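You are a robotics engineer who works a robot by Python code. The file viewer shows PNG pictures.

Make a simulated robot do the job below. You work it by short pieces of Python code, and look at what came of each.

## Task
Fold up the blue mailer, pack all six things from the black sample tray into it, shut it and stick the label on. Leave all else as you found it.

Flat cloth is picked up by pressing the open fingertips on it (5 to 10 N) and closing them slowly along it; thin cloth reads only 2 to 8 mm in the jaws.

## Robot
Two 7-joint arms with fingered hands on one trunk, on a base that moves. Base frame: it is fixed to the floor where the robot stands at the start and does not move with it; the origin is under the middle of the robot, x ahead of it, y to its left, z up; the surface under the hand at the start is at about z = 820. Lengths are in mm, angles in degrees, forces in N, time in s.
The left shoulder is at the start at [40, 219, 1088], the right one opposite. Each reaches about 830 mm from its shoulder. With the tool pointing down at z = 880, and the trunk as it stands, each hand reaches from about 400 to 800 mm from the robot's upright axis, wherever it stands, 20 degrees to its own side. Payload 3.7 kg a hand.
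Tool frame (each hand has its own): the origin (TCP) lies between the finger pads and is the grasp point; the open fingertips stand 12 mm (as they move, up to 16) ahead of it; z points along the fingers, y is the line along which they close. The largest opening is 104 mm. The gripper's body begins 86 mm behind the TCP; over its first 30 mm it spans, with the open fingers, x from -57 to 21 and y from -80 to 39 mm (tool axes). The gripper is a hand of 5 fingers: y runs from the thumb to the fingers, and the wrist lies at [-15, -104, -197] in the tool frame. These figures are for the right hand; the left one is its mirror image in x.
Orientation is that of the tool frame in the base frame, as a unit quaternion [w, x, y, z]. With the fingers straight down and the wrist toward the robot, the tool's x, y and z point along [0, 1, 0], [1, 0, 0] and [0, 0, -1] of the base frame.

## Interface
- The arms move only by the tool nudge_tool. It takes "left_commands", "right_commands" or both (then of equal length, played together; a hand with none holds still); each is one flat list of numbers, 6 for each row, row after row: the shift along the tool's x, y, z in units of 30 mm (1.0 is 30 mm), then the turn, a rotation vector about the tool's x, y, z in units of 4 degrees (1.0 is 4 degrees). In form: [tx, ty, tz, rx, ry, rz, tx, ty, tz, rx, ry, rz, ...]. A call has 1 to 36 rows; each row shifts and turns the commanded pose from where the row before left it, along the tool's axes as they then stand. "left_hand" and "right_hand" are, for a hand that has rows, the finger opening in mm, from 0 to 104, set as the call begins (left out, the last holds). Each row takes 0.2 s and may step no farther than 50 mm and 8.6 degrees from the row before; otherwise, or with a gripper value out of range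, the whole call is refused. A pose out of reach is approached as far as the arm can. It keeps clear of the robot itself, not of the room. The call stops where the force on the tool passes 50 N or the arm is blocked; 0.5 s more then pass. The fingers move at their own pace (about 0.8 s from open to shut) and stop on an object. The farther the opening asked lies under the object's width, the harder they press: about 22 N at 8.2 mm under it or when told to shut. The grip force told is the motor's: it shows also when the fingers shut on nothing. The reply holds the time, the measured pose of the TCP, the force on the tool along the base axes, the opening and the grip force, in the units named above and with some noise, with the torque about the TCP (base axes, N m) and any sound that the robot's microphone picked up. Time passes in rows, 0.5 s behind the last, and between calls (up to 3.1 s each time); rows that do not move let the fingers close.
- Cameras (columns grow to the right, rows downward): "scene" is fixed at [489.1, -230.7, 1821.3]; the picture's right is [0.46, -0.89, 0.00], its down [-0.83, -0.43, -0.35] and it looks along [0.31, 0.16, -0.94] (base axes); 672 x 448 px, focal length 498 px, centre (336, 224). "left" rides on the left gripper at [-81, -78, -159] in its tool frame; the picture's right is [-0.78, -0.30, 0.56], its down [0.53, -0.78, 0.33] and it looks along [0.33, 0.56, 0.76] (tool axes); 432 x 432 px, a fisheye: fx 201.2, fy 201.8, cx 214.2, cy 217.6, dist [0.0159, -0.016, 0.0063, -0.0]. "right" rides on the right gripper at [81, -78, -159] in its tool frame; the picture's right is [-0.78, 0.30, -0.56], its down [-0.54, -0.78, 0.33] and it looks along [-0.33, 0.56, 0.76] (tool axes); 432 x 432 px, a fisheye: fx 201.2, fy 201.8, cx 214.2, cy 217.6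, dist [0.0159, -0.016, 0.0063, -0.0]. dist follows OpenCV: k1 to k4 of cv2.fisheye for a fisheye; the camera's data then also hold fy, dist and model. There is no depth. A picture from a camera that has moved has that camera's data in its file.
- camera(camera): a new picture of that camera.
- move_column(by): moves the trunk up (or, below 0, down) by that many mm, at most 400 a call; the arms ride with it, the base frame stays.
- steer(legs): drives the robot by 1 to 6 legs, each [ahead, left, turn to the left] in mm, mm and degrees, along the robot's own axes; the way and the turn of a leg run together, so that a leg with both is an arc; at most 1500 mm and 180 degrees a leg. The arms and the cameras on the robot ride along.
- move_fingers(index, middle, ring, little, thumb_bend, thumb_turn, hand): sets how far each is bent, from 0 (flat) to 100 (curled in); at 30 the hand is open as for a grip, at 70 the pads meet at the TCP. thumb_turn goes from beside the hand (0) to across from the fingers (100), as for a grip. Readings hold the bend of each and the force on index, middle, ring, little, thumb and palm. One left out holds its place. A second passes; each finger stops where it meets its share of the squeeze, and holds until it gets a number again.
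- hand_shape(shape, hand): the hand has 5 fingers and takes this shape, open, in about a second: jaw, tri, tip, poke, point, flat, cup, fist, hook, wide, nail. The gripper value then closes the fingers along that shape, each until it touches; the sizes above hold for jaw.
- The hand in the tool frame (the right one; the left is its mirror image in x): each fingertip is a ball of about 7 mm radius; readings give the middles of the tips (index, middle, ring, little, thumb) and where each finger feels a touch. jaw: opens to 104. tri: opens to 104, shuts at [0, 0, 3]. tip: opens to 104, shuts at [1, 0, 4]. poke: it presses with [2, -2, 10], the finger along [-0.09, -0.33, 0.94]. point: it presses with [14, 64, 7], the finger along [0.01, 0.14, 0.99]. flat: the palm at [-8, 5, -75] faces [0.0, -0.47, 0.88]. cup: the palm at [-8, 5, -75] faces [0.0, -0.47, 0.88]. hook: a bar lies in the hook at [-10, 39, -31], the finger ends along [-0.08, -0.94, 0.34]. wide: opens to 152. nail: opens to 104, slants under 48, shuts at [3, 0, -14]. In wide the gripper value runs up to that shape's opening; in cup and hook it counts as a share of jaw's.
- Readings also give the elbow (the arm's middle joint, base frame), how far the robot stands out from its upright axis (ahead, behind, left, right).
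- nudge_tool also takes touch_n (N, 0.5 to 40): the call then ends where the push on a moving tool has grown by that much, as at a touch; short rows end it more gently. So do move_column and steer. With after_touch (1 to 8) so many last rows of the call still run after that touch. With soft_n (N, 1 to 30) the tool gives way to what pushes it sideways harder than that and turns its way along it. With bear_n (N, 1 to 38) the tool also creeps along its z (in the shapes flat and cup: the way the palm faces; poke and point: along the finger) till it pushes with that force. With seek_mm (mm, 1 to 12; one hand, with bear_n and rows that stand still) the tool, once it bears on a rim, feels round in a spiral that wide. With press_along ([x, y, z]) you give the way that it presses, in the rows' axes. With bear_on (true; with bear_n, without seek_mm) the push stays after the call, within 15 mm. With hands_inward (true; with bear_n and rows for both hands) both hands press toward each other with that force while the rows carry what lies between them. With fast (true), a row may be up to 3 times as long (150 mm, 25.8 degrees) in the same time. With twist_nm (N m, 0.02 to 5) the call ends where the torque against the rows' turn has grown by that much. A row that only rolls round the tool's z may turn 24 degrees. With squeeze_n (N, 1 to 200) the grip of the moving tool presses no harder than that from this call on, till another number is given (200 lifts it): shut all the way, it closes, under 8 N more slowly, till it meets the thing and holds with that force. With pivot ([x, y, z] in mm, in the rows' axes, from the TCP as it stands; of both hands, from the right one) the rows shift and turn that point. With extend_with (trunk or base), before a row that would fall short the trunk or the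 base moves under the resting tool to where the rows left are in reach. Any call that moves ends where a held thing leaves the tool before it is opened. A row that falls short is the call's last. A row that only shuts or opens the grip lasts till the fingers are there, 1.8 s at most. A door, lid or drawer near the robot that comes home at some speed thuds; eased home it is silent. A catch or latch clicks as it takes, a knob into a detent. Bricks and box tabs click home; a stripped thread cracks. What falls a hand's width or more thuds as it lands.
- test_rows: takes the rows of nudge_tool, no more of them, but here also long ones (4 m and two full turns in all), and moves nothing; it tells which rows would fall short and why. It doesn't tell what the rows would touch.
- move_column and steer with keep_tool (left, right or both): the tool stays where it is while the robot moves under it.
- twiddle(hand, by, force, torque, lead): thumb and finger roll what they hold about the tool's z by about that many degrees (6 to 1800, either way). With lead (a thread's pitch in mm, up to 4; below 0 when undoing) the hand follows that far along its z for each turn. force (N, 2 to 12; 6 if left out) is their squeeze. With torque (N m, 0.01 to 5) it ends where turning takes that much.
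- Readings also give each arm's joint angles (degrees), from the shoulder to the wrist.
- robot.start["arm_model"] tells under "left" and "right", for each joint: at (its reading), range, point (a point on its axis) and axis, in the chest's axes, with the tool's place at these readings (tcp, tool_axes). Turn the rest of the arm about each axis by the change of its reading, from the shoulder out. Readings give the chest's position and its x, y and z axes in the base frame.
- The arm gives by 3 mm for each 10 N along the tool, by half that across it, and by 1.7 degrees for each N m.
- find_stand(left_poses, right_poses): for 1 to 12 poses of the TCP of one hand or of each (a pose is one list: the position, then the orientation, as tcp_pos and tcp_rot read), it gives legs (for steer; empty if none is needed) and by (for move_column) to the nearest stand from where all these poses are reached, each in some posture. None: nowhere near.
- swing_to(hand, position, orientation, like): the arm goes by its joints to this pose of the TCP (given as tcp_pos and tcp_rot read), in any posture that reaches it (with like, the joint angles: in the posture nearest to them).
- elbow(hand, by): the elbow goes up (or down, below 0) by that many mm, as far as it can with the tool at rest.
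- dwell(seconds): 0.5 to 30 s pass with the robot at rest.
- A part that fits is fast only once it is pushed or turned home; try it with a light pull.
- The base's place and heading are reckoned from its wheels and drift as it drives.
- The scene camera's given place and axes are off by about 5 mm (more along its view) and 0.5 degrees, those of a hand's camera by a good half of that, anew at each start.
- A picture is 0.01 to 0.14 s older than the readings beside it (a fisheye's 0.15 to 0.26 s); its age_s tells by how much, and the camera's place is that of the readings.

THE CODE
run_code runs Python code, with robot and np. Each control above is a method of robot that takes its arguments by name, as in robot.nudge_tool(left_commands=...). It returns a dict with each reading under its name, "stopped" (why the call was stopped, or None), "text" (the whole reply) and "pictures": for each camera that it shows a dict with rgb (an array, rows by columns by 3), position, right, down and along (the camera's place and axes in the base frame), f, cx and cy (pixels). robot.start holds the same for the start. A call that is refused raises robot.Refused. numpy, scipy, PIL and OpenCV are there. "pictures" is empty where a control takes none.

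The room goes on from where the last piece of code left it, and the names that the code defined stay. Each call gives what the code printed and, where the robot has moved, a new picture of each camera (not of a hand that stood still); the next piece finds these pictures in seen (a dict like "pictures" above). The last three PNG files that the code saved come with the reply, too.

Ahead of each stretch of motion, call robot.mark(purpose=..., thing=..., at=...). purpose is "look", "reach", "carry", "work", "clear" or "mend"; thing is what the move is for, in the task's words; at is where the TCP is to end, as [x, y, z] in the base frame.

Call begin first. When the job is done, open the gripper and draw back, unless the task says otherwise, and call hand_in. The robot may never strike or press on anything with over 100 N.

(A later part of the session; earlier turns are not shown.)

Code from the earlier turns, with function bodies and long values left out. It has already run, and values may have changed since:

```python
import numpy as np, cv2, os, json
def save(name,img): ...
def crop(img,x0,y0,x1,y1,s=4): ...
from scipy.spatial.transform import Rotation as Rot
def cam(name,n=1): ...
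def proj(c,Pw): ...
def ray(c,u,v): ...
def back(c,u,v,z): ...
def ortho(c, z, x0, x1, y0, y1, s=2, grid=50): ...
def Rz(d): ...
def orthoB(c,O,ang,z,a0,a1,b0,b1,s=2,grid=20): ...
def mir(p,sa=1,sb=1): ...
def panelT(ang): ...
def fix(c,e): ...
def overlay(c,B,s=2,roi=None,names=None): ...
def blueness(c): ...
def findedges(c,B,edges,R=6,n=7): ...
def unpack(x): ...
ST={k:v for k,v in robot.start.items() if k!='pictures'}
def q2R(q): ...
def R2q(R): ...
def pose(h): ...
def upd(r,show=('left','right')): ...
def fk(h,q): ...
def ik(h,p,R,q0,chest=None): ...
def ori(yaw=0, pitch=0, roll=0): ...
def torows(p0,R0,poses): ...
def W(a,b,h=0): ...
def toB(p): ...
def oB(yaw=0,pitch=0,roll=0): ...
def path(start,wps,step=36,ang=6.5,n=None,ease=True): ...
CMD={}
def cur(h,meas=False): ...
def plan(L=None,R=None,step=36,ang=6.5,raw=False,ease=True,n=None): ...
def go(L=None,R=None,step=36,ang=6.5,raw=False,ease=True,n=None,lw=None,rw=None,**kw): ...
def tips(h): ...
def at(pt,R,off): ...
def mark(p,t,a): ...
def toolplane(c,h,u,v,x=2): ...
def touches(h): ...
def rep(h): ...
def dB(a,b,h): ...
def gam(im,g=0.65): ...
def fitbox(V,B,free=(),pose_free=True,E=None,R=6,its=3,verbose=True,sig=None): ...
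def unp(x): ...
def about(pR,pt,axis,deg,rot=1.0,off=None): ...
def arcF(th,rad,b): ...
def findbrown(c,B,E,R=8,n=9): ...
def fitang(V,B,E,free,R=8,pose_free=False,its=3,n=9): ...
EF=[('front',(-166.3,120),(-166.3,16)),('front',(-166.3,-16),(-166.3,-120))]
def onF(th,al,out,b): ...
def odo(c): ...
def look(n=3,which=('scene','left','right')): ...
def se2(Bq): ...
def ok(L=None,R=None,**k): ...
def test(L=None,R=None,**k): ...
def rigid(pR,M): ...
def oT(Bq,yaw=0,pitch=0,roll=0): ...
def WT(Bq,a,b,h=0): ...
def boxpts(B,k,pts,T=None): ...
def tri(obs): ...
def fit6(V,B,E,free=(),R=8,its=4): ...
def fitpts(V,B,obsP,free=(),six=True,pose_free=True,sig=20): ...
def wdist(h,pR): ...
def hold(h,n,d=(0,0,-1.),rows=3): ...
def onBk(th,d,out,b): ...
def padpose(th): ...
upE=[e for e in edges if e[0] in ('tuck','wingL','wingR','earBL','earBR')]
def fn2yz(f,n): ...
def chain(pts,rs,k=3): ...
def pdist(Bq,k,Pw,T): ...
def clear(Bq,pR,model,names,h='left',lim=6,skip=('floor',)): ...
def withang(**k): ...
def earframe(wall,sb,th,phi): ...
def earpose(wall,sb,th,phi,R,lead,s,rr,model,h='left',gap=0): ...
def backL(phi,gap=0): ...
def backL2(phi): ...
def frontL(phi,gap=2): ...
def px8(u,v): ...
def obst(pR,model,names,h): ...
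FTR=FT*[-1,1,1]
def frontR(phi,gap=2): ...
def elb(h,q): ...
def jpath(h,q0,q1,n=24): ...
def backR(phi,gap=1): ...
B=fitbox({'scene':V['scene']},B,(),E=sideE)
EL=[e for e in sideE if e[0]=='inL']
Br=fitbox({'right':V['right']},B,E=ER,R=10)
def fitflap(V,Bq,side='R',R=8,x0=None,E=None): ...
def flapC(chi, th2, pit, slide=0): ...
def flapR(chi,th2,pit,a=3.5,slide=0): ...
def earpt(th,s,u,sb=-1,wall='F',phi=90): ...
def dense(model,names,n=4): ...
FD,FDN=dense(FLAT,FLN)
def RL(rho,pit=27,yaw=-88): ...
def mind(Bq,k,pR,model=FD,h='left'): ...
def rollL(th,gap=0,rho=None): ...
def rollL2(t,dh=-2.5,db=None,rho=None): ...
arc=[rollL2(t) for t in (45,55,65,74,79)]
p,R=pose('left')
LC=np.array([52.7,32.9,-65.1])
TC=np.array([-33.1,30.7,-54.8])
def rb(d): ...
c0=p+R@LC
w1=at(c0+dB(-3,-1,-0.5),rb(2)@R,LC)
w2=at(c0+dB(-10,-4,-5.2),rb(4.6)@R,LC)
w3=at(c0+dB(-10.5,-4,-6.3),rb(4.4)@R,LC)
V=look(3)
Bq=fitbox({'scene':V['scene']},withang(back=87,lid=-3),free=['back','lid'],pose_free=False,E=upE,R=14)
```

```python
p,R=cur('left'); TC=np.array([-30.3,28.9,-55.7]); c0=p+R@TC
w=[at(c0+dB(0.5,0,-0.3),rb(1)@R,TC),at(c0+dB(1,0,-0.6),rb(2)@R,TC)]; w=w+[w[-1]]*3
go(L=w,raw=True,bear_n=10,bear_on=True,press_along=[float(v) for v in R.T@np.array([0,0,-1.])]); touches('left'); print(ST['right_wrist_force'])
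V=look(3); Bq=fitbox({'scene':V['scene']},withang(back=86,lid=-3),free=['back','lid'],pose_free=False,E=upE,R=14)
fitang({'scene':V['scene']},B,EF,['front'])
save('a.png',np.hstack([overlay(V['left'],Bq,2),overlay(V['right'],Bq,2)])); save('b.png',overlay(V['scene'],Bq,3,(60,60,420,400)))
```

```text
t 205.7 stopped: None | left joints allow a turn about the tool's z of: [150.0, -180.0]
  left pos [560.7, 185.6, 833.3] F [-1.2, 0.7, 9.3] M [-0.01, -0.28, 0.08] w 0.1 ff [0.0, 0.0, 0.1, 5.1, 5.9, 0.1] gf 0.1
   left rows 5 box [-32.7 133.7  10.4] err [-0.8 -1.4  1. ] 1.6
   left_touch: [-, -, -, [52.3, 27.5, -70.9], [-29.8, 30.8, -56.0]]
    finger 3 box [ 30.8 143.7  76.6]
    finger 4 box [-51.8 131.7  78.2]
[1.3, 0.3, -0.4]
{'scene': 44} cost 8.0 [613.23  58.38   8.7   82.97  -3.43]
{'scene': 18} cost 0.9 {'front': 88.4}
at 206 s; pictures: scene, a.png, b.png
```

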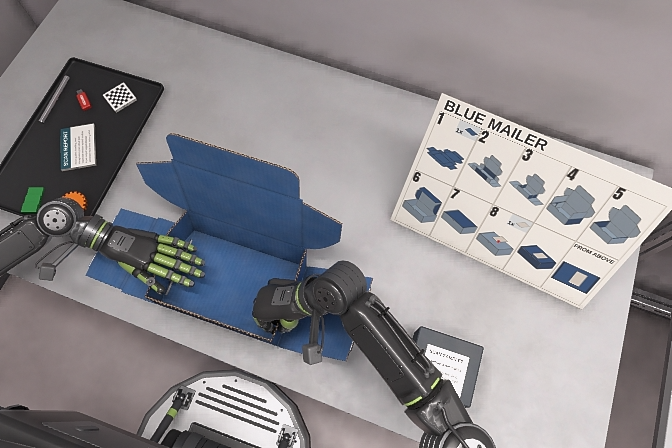

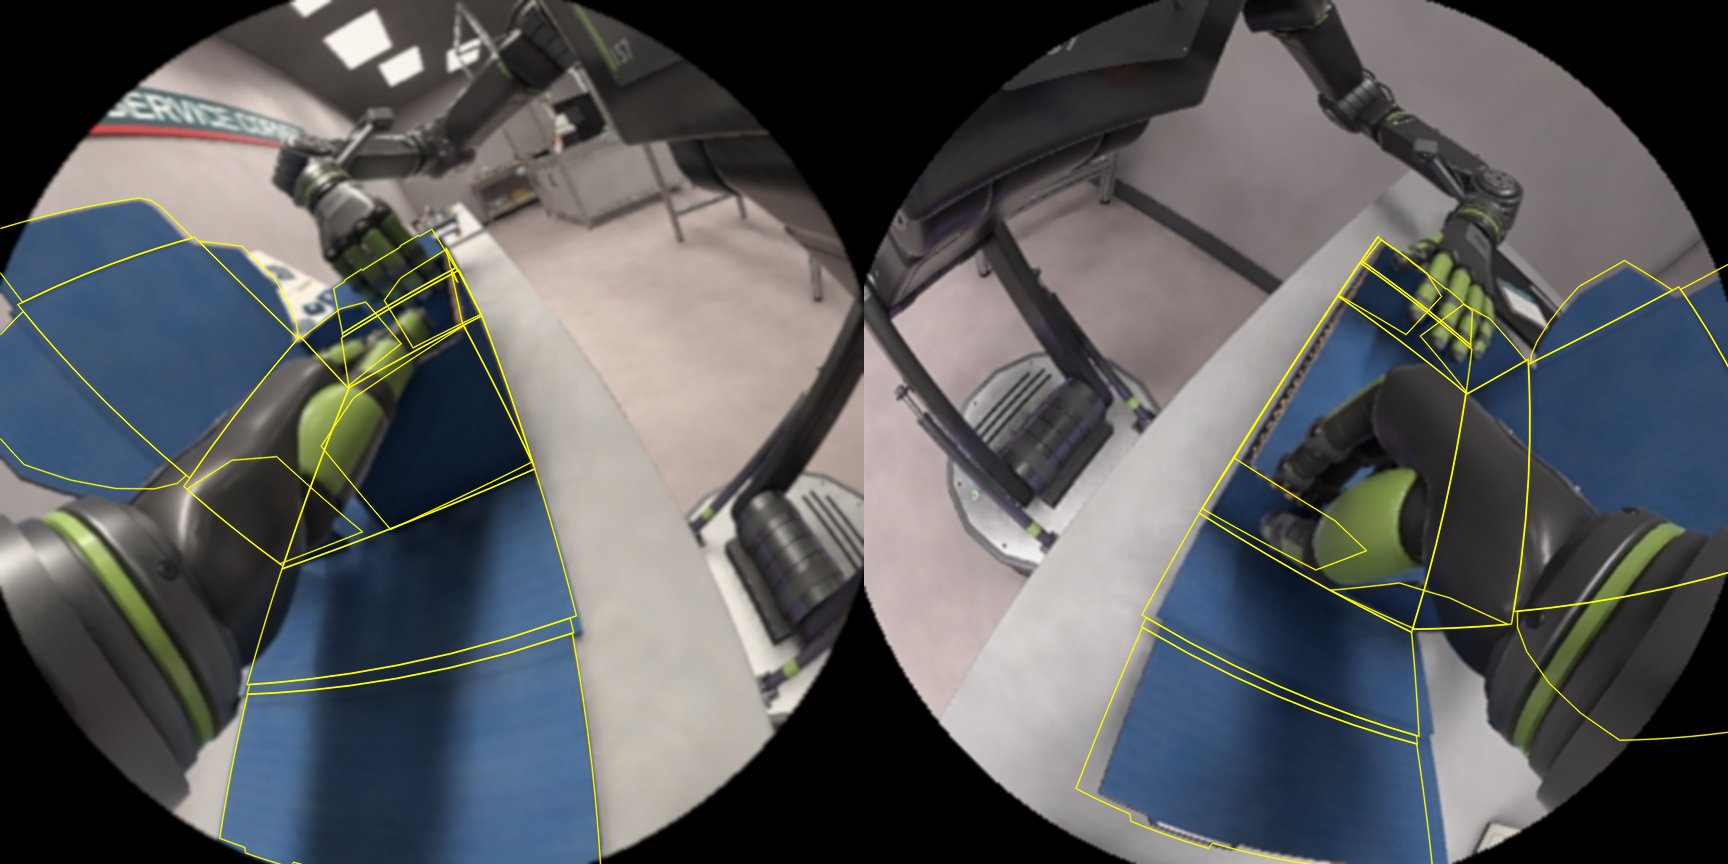

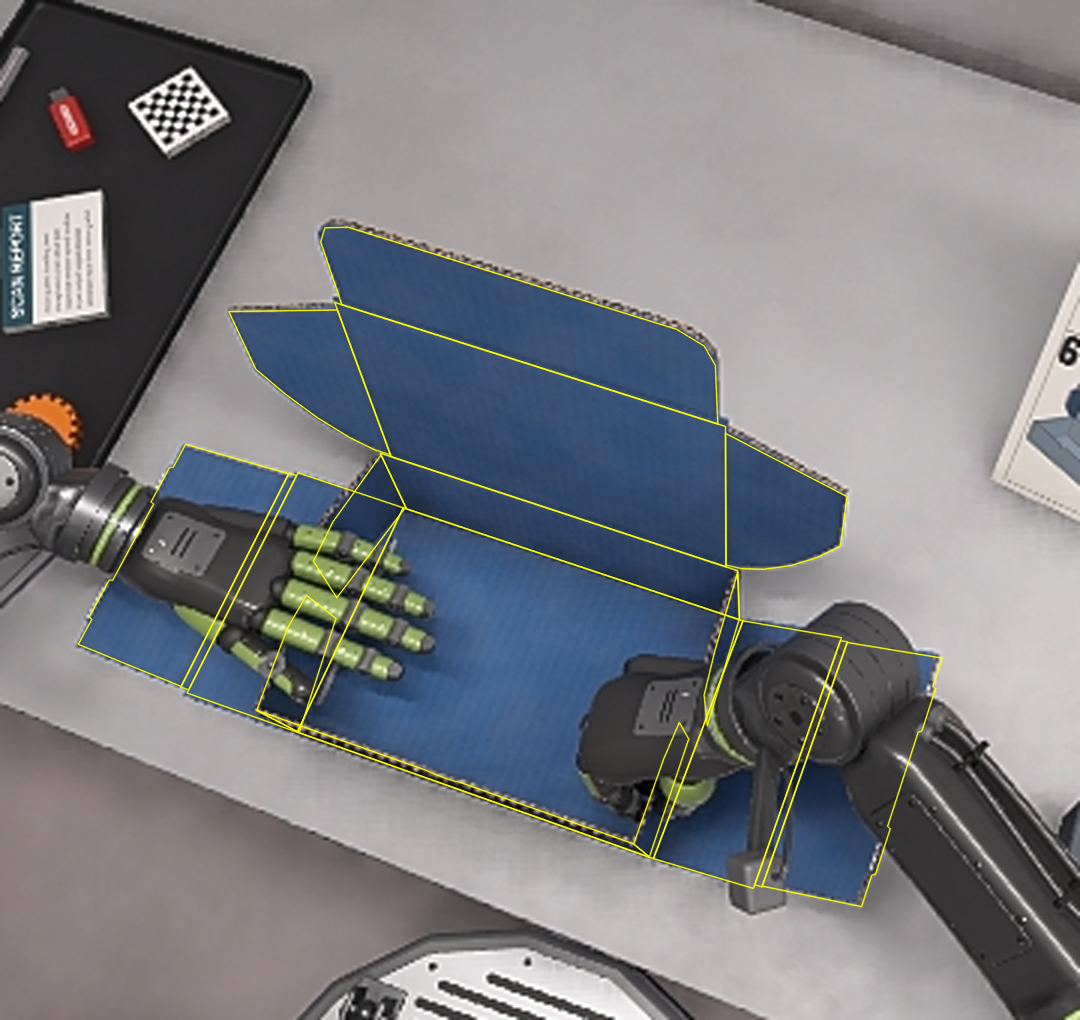

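```python
V=look(6)
def g2(im,g=0.6): return (255*(im/255.)**g).astype(np.uint8)
Bq=withang(back=83,lid=-3.4,earBL=70,earFL=78)
a1=g2(crop(V['left']['rgb'],125,220,225,310,8)); a2=g2(crop(V['right']['rgb'],220,260,340,350,8))
save('a.png',np.hstack([a1,a2]))
save('b.png',np.hstack([overlay(V['left'],Bq,8,(125,220,225,310)),overlay(V['right'],Bq,8,(220,260,340,350))]))
save('c.png',np.hstack([g2(crop(V['scene']['rgb'],260,220,350,310,9)),g2(crop(V['scene']['rgb'],140,190,230,280,9))]))
```

```text
at 206 s; pictures: a.png, b.png, c.png
```

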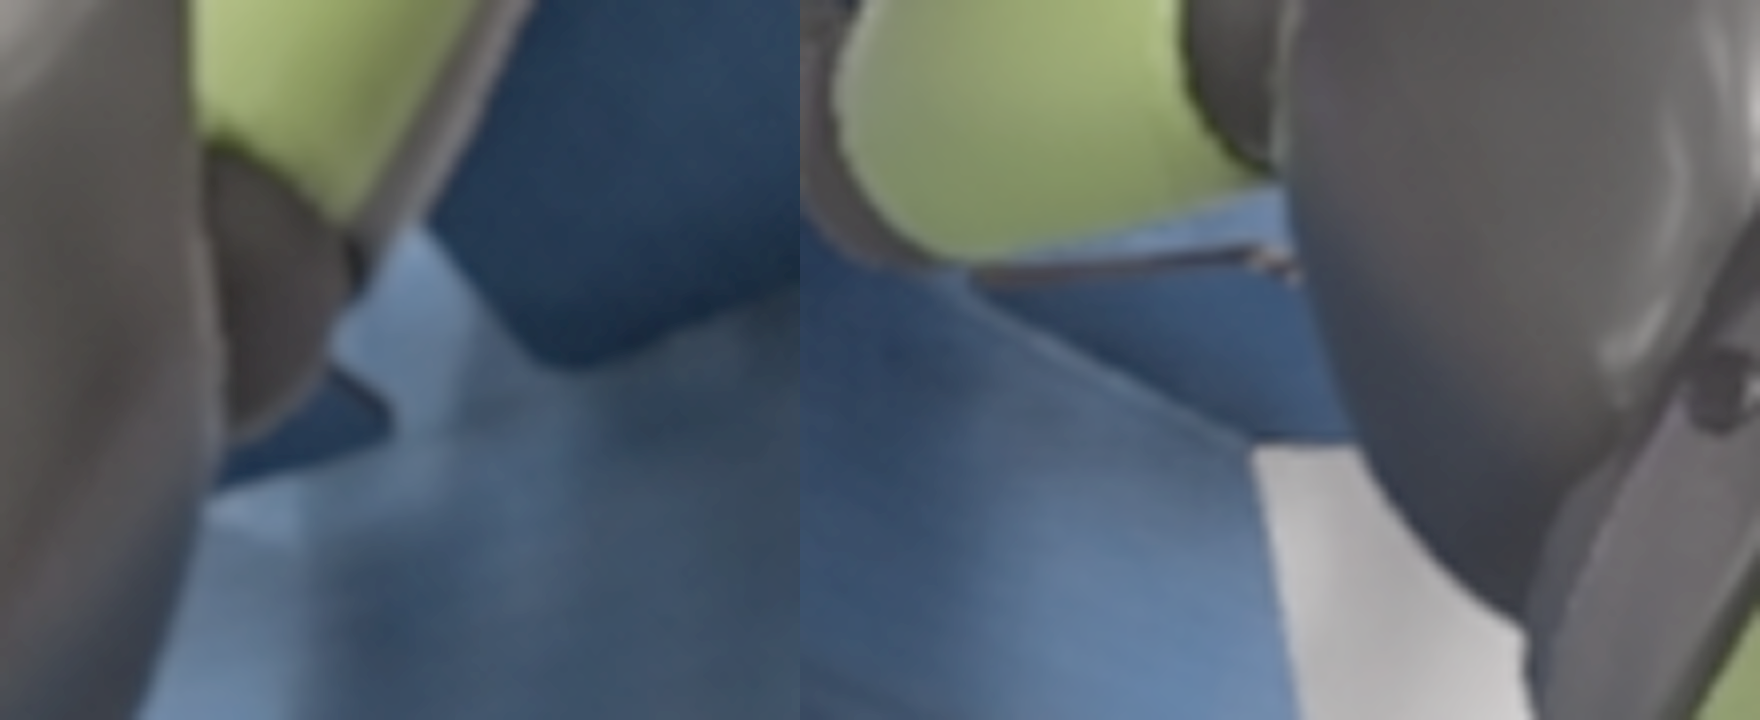

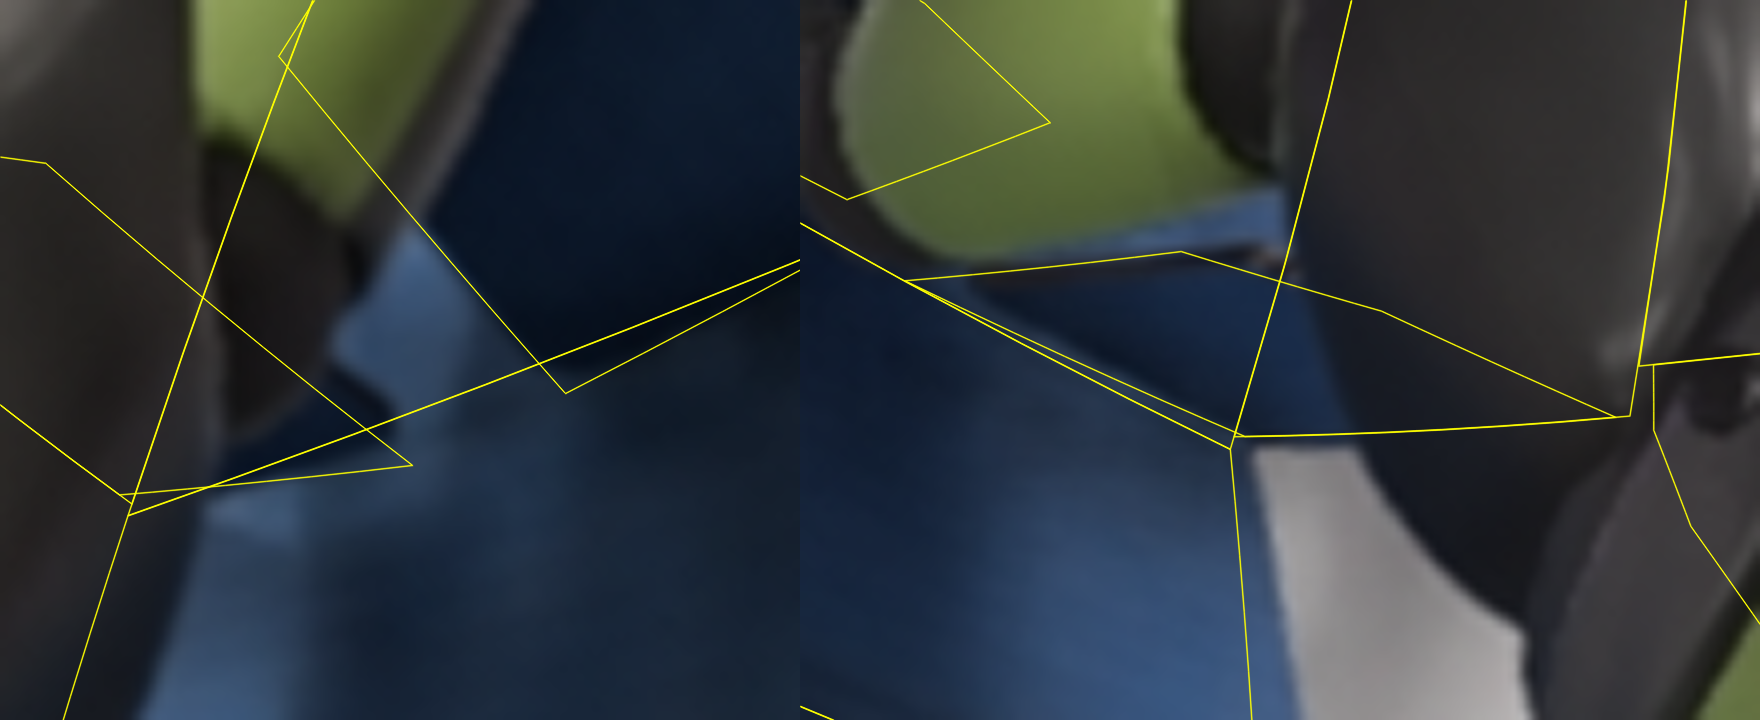

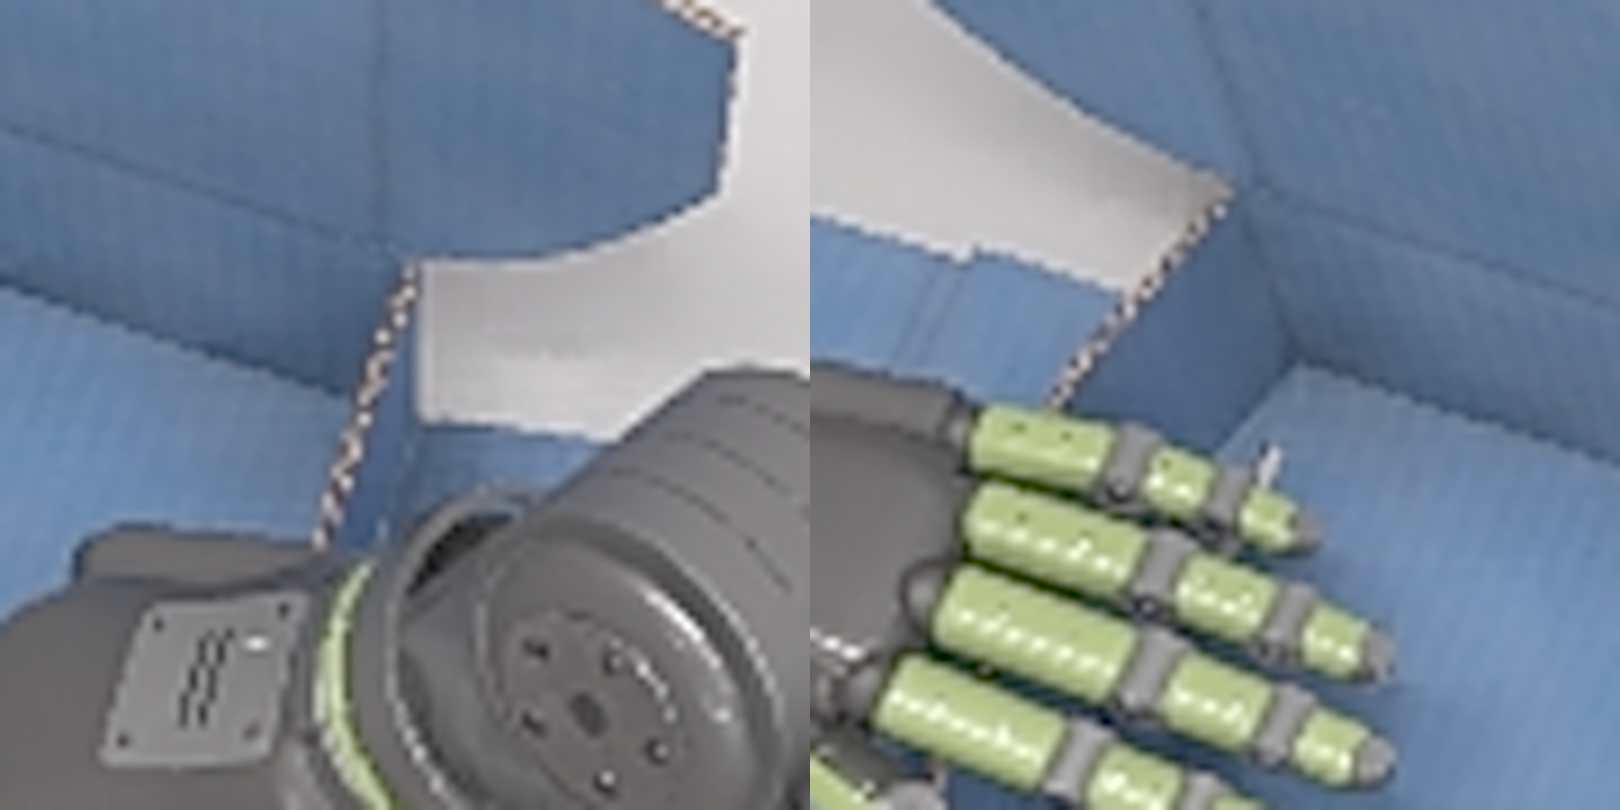

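```python
CMD.pop('left',None); p,R=pose('left'); TC=np.array([-29.8,30.8,-56.]); c0=p+R@TC
w=[at(c0+dB(-1,0,2.6),R,TC),at(c0+dB(-3.5,0,2.8),rb(1.2)@R,TC),at(c0+dB(-6,0,2.6),rb(2.4)@R,TC)]
go(L=w,raw=True); touches('left')
hold('left',10); print(ST['right_wrist_force'])
V=look(3); Bq=fitbox({'scene':V['scene']},withang(back=86,lid=-3),free=['back','lid'],pose_free=False,E=upE,R=14)
fitang({'scene':V['scene']},B,EF,['front']); fitbox({'scene':V['scene']},B,E=EL)
save('b.png',overlay(V['scene'],Bq,3,(60,60,420,400)))
```

```text
t 206.8 stopped: None | left joints allow a turn about the tool's z of: [150.0, -180.0]
  left pos [551.5, 184.3, 832.3] F [1.8, 0.8, 8.3] M [-0.05, -0.09, 0.05] w 0.1 ff [0.0, 0.1, 0.0, 3.6, 5.3, 0.0] gf 0.1
   left rows 3 box [-42.  133.8   9.4] err [-0.4  0.  -2.9] 0.5
   left_touch: [-, -, -, [53.3, 26.1, -71.4], [-29.4, 28.9, -56.5]]
    finger 3 box [ 25.3 145.3  72.4]
    finger 4 box [-57.8 133.3  77.5]
t 207.8 stopped: None | left joints allow a turn about the tool's z of: [150.0, -180.0]
  left pos [551.4, 184.4, 832.1] F [-0.3, 0.7, 11.1] M [0.02, -0.14, 0.04] w 0.1 ff [0.0, 0.0, 0.0, 3.6, 7.1, 0.0] gf 0.1
   left_touch: [-, -, -, [52.5, 26.1, -71.0], [-31.7, 29.8, -54.4]]
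    finger 3 box [ 24.2 145.5  72. ]
    finger 4 box [-60.5 131.8  76.3]
[-0.6, 0.2, 0.6]
{'scene': 33} cost 4.5 [613.23  58.38   8.7   87.17  -3.07]
{'scene': 18} cost 1.2 {'front': 87.7}
{'scene': 14} cost 0.2 [613.21  54.82   8.88]
at 208 s; pictures: scene, left, b.png
```

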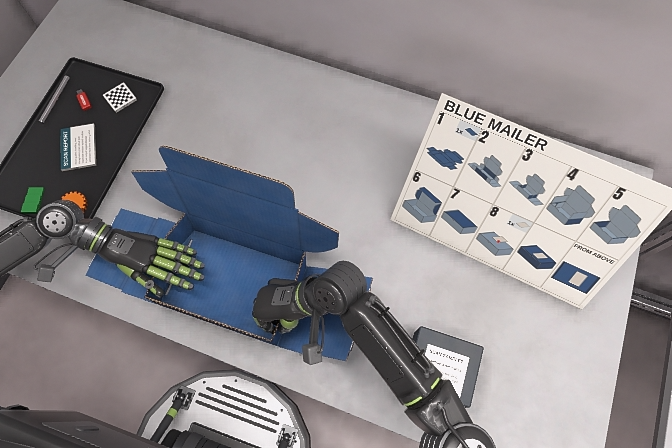

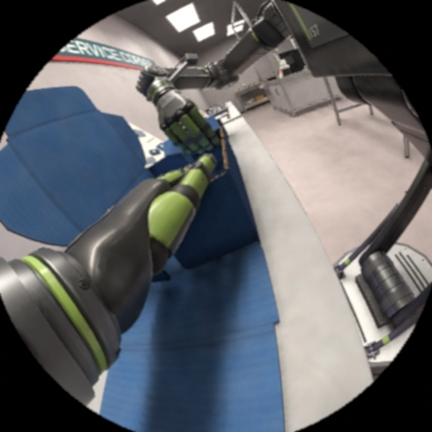

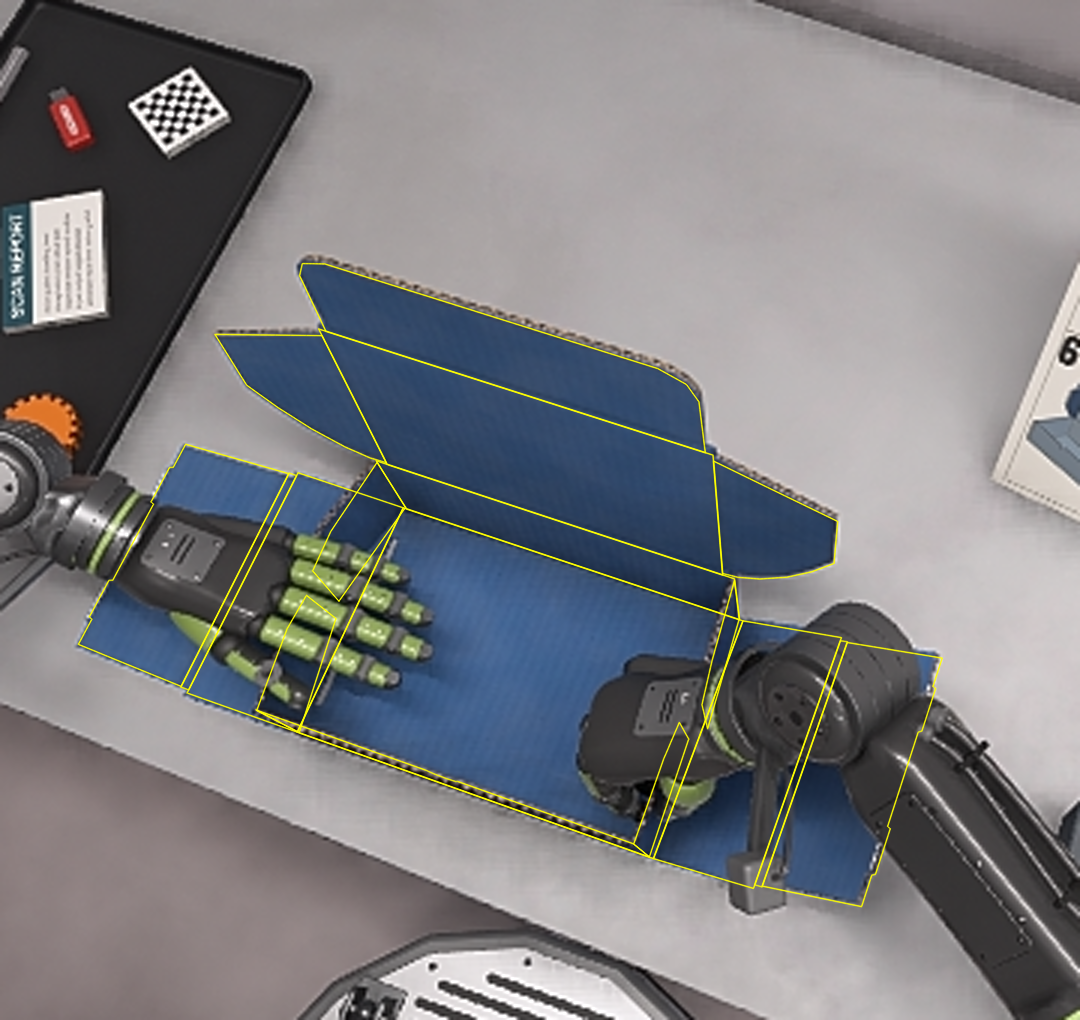

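```python
B['ang'].update(front=88,back=87.2,lid=-3,earBL=70,earFL=79,earBR=88,earFR=88)
print(ST['left_bend'])
CMD.pop('right',None); p,R=pose('right')
wp=[(p+dB(0,0,3),R),(p+dB(2,-3,48),oB(94,0,6)),(W(-35,-210,135),oB(90,0)),(W(-12,-330,128),oB(90,0)),(W(-10,-385,114),oB(90,0))]
assert ok(R=wp+[(W(-10,-388,62),oB(90,0))])
mark('reach','right side flap of the blue mailer',W(-10,-355,42))
upd(robot.nudge_tool(right_commands=[0]*6,right_hand=34,squeeze_n=200),('right',))
go(R=wp[1:],step=40)
lb=ST['left_bend']
upd(robot.move_fingers(hand='right',index=0,middle=0,ring=0,little=0,thumb_bend=lb[4],thumb_turn=lb[5])); print(ST['right_bend'],ST['right_fingertips'])
V=look(3)
Bq=fitflap({'right':V['right']},dict(Br,ang=B['ang']),x0=[32,7],R=14)
fitflap({'scene':V['scene']},B,x0=[32,7],R=6)
fitang({'scene':V['scene']},B,EF,['front']); fitbox({'scene':V['scene']},B,free=['back','lid'],pose_free=False,E=upE,R=14)
save('a.png',overlay(V['right'],Bq,2)); save('b.png',overlay(V['scene'],withang(**Bq['ang']),3,(100,100,500,448)))
```

```text
[1.0, 0.0, 0.0, 0.0, 70.0, 0.0]
12 rows: every row is in reach
t 210.5 stopped: None | right joints allow a turn about the tool's z of: [220.0, -150.0]
  right pos [577.9, -68.9, 882.3] F [0.6, 0.3, 0.1] M [-0.02, -0.01, 0.0] w 34.1 ff [0.1, 0.0, 0.0, 0.0, 0.0, 0.1] gf 0.0
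t 213.6 stopped: None | right joints allow a turn about the tool's z of: [150.0, -110.0]
  right pos [662.9, -322.9, 939.3] F [-0.9, 0.1, 0.1] M [0.0, 0.02, -0.01] w 34.1 ff [0.1, 0.0, 0.0, 0.0, 0.1, 0.0] gf 0.1
   right rows 9 box [  -8.5 -384.4  116.4] err [1.3 0.8 2.4] 0.3
t 214.8 stopped: None | 
  left pos [552.1, 182.8, 831.7] F [0.3, 0.0, 9.4] M [-0.03, 0.0, 0.03] w 0.1 ff [0.1, 0.1, 0.0, 2.3, 7.3, 0.0] gf 0.1
  right pos [663.0, -323.1, 939.1] F [-0.4, -0.2, 0.8] M [0.01, -0.02, 0.02] w 63.6 ff [0.0, 0.1, 0.1, 0.0, 0.1, 0.0] gf 0.0
[22.0, 22.0, 22.0, 22.0, 77.0, 84.0] [[9.0, 71.1, -4.4], [-10.8, 72.1, 1.1], [-30.1, 71.6, -6.9], [-49.8, 64.2, -24.2], [28.1, -5.0, 0.0]]
{'right': 3} 0.2 [45.  16.3]
{'scene': 27} 2.9 [35.1  3.7]
{'scene': 18} cost 0.8 {'front': 88.9}
{'scene': 34} cost 6.8 [613.23  58.38   8.7   88.05  -3.39]
at 215 s; pictures: scene, right, a.png, b.png
```

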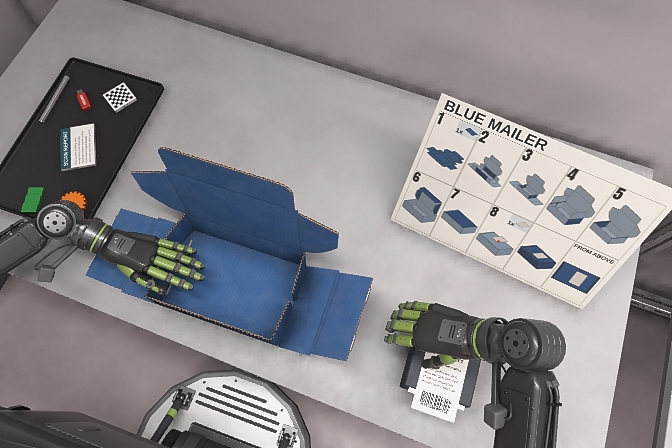

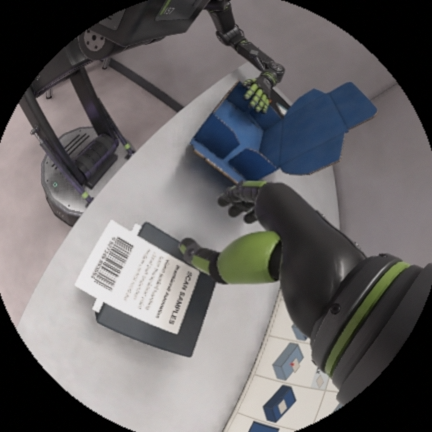

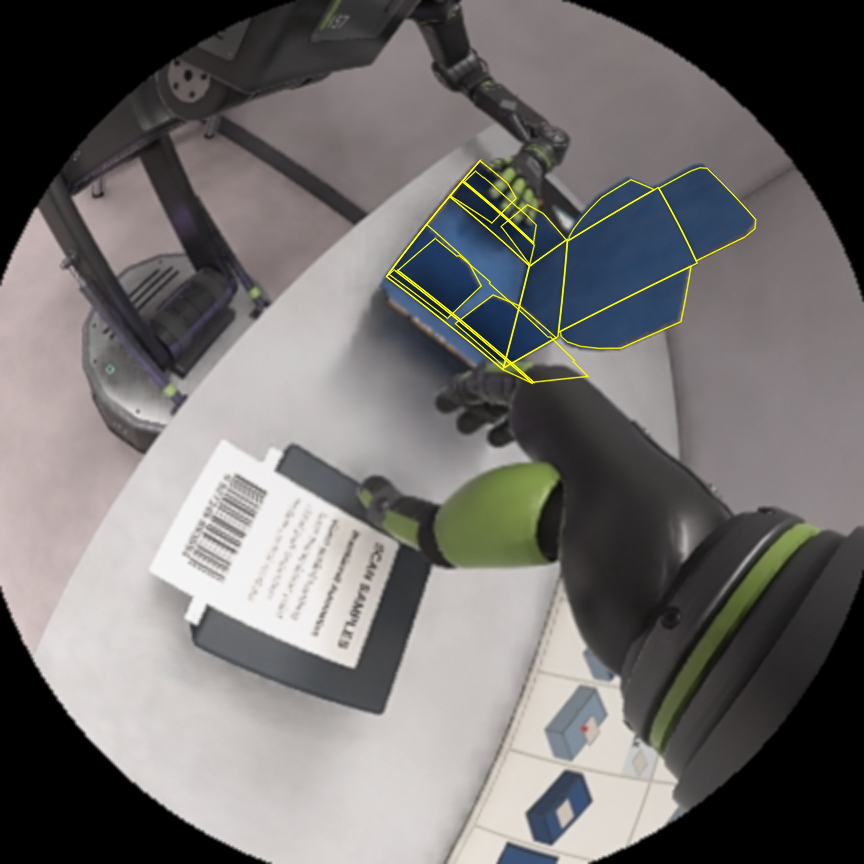

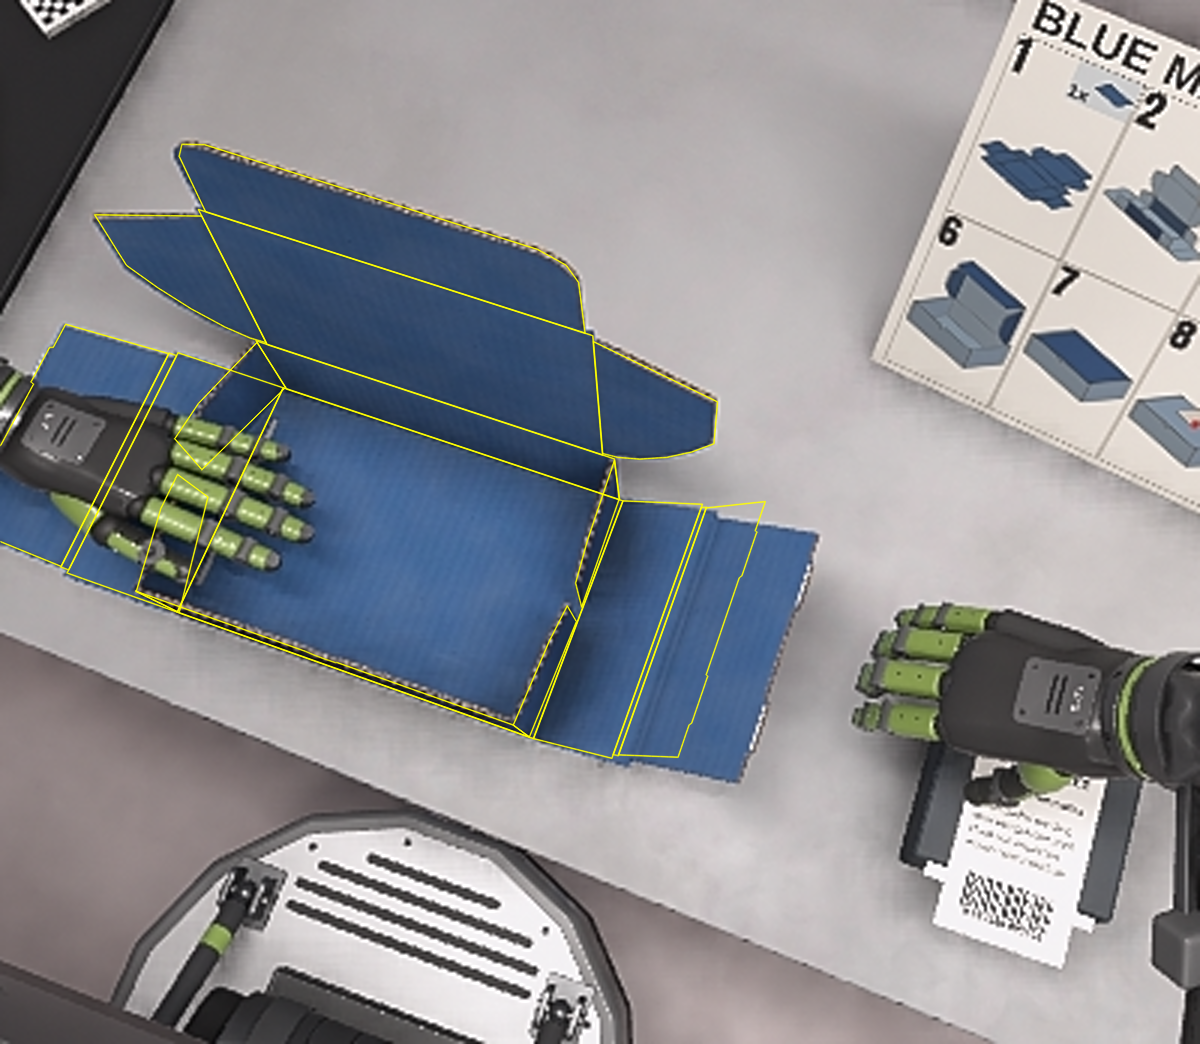

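```python
Vlabel=V
V=look(3)
def wf(o,t,Bq=None,side='R'):
    q=dict(Bq or B); q['ang']={**B['ang'],'out'+side:o,'top'+side:t/2,'in'+side:t/2}; return q
EI=[('inR',(-78,-299),(-62,-299)),('inR',(-28,-299),(28,-299)),('inR',(62,-299),(78,-299))]
Bq=fitang({'right':V['right'],'scene':V['scene']},wf(33,6),EI,['outR','inR'],R=10,n=5)
print(np.round([toB(p) for p in boxpts(Bq,'inR',[(0,-299),(0,-218)])],1))
save('a.png',np.hstack([overlay(V['right'],Bq,5,(150,70,330,250)),overlay(V['scene'],Bq,5,(240,210,420,390))]))
```

```text
{'right': 7, 'scene': 0} cost 1.8 {'outR': 32.2, 'inR': 2.6}
[[   0.  -263.4   95.6]
 [  -0.  -200.5   46.8]]
at 215 s; pictures: a.png
```

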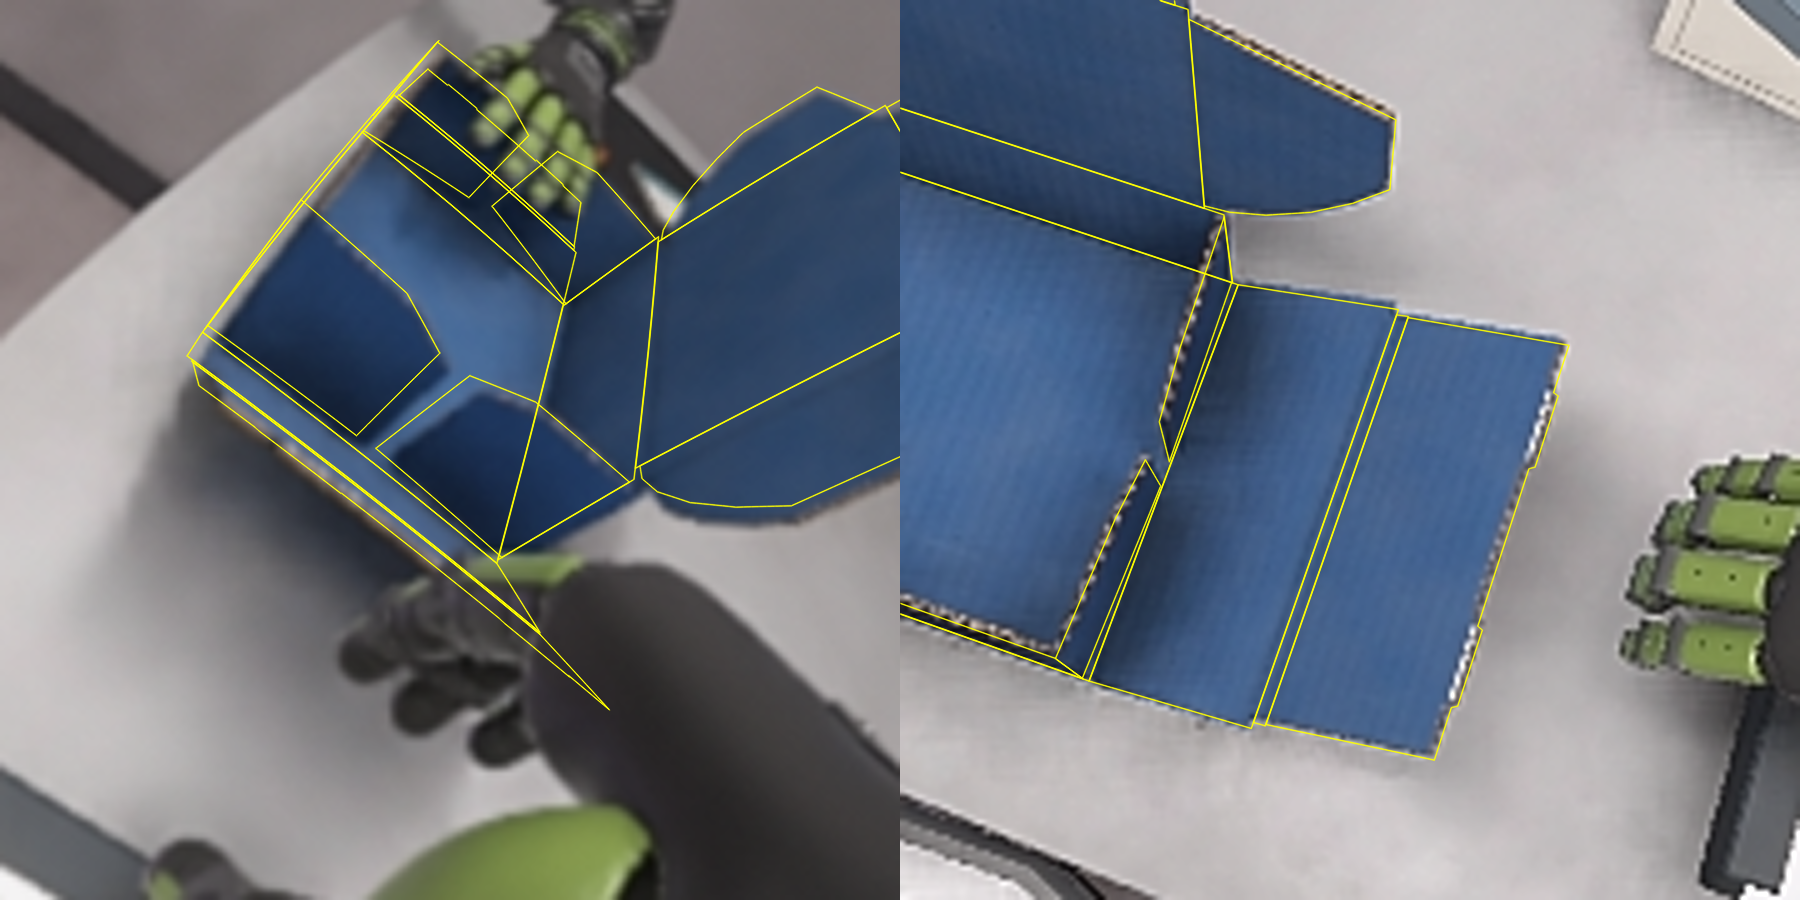

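```python
B['ang'].update(front=89,back=88,outR=32.5,topR=2.7,inR=2.7)
def U(d): d=np.radians(d); return np.array([np.cos(d),np.sin(d)])
def onflap(o,t,r,off=9.5,sb=-1):
    x=81.5*U(o)+6*U(o+t/2)+r*U(o+t)-off*U(o+t+90); return np.array([sb*(126.7+x[0]),x[1]-1.5])
MT=np.array(FTR[1]); print(MT)
def fR(bh,pit=0,a=0,off=MT): return at(W(a,bh[0],bh[1]),oB(90,pit),off)
upd(robot.hand_shape(shape='flat',hand='right'),('right',)); print(ST['right_bend'],ST['right_fingertips'])
appr=[fR((-292,108)),fR((-284,76),2),fR((-262,68),3)]
arc=[fR(onflap(o,5+(o-32)*.48,60),np.interp(o,[32,80],[3,5])) for o in (36,46,57,68,80)]
for p in path(cur('right'),appr,step=14): print(np.round(toB(p[0])),clear(B,p,FD,FDN,'right',lim=15),obst(p,FD,FDN,'right'))
for o,p in zip((36,46,57,68,80),arc): print(o,np.round(toB(p[0])),clear(wf(o,5+(o-32)*.48),p,FD,FDN,'right',lim=25),obst(p,FD,FDN,'right'))
test(R=appr+arc)
```

```text
[-10.1 104.9 -20.4]
t 215.8 stopped: None | 
  right pos [663.0, -323.0, 939.1] F [0.0, -0.6, -0.3] M [0.01, 0.0, 0.0] w 0.0 ff [0.1, 0.0, 0.1, 0.0, 0.0, 0.1] gf 0.0
[1.0, 0.0, 1.0, 3.0, 74.0, 20.0] [[11.4, 94.5, -20.7], [-11.7, 105.6, -18.6], [-33.5, 95.8, -22.2], [-54.1, 72.7, -33.2], [42.2, 55.1, -45.1]]
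[ -10. -389.  107.]  low:m120 disp:t72
[ -10. -395.   95.]  low:m108 disp:t59
[ -10. -397.   83.]  low:m97 disp:t47
[ -10. -395.   69.]  low:m84 disp:t35
[ -10. -391.   57.]  low:m73 disp:t25
[ -10. -384.   49.]  low:m66 disp:t21
[ -10. -372.   44.] inR:m13 low:m62 disp:t21
[ -10. -366.   42.] inR:m10 low:m60 disp:t21
36 [ -10. -351.   58.] inR:m1 low:m77 disp:t40
46 [ -10. -331.   81.] inR:m1 low:m100 disp:t68
57 [ -10. -302.  100.] inR:m1 low:m120 disp:t94
68 [ -10. -271.  111.] inR:m1 low:m133 disp:t116
80 [ -10. -234.  115.] inR:m1 low:m137 disp:t138
8 rows: every row is in reach
at 216 s; pictures: scene, right
```

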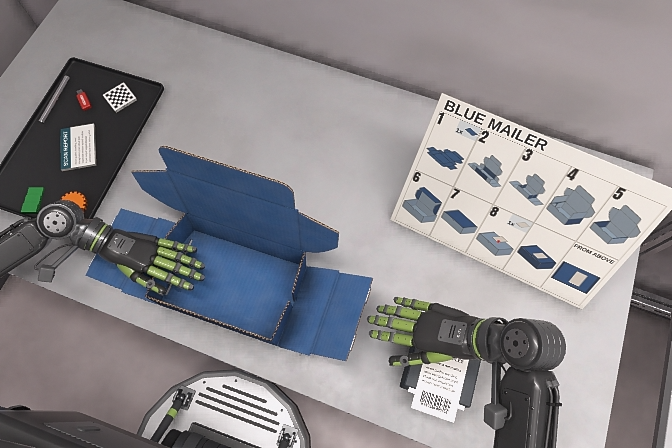

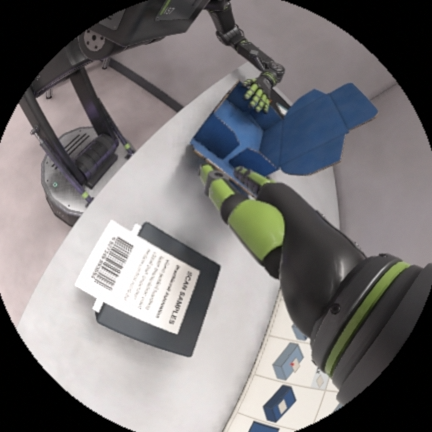

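```python
CMD.pop('right',None)
mark('work','right side wall of the blue mailer',arc[-1][0])
go(R=appr+arc,step=18); touches('right'); print(ST['left_wrist_force'])
V=look(2); save('a.png',np.hstack([overlay(V['right'],wf(80,28),2),overlay(V['left'],wf(80,28),2)]))
```

```text
t 220.0 stopped: None | right joints allow a turn about the tool's z of: [210.0, -140.0]
  right pos [637.3, -174.3, 935.6] F [0.1, -0.8, 0.1] M [-0.02, 0.01, 0.02] w 0.0 ff [0.0, 0.8, 0.0, 0.0, 0.0, 0.0] gf 0.0
   right rows 15 box [ -11.4 -233.6  112.7] err [-1.3 -0.2 -2.6] 0.2
   right_touch: [-, [-6.6, 114.5, -21.3], -, -, -]
    finger 1 box [  -5.  -121.5  144. ]
[1.2, 0.9, 9.3]
at 220 s; pictures: scene, right, a.png
```

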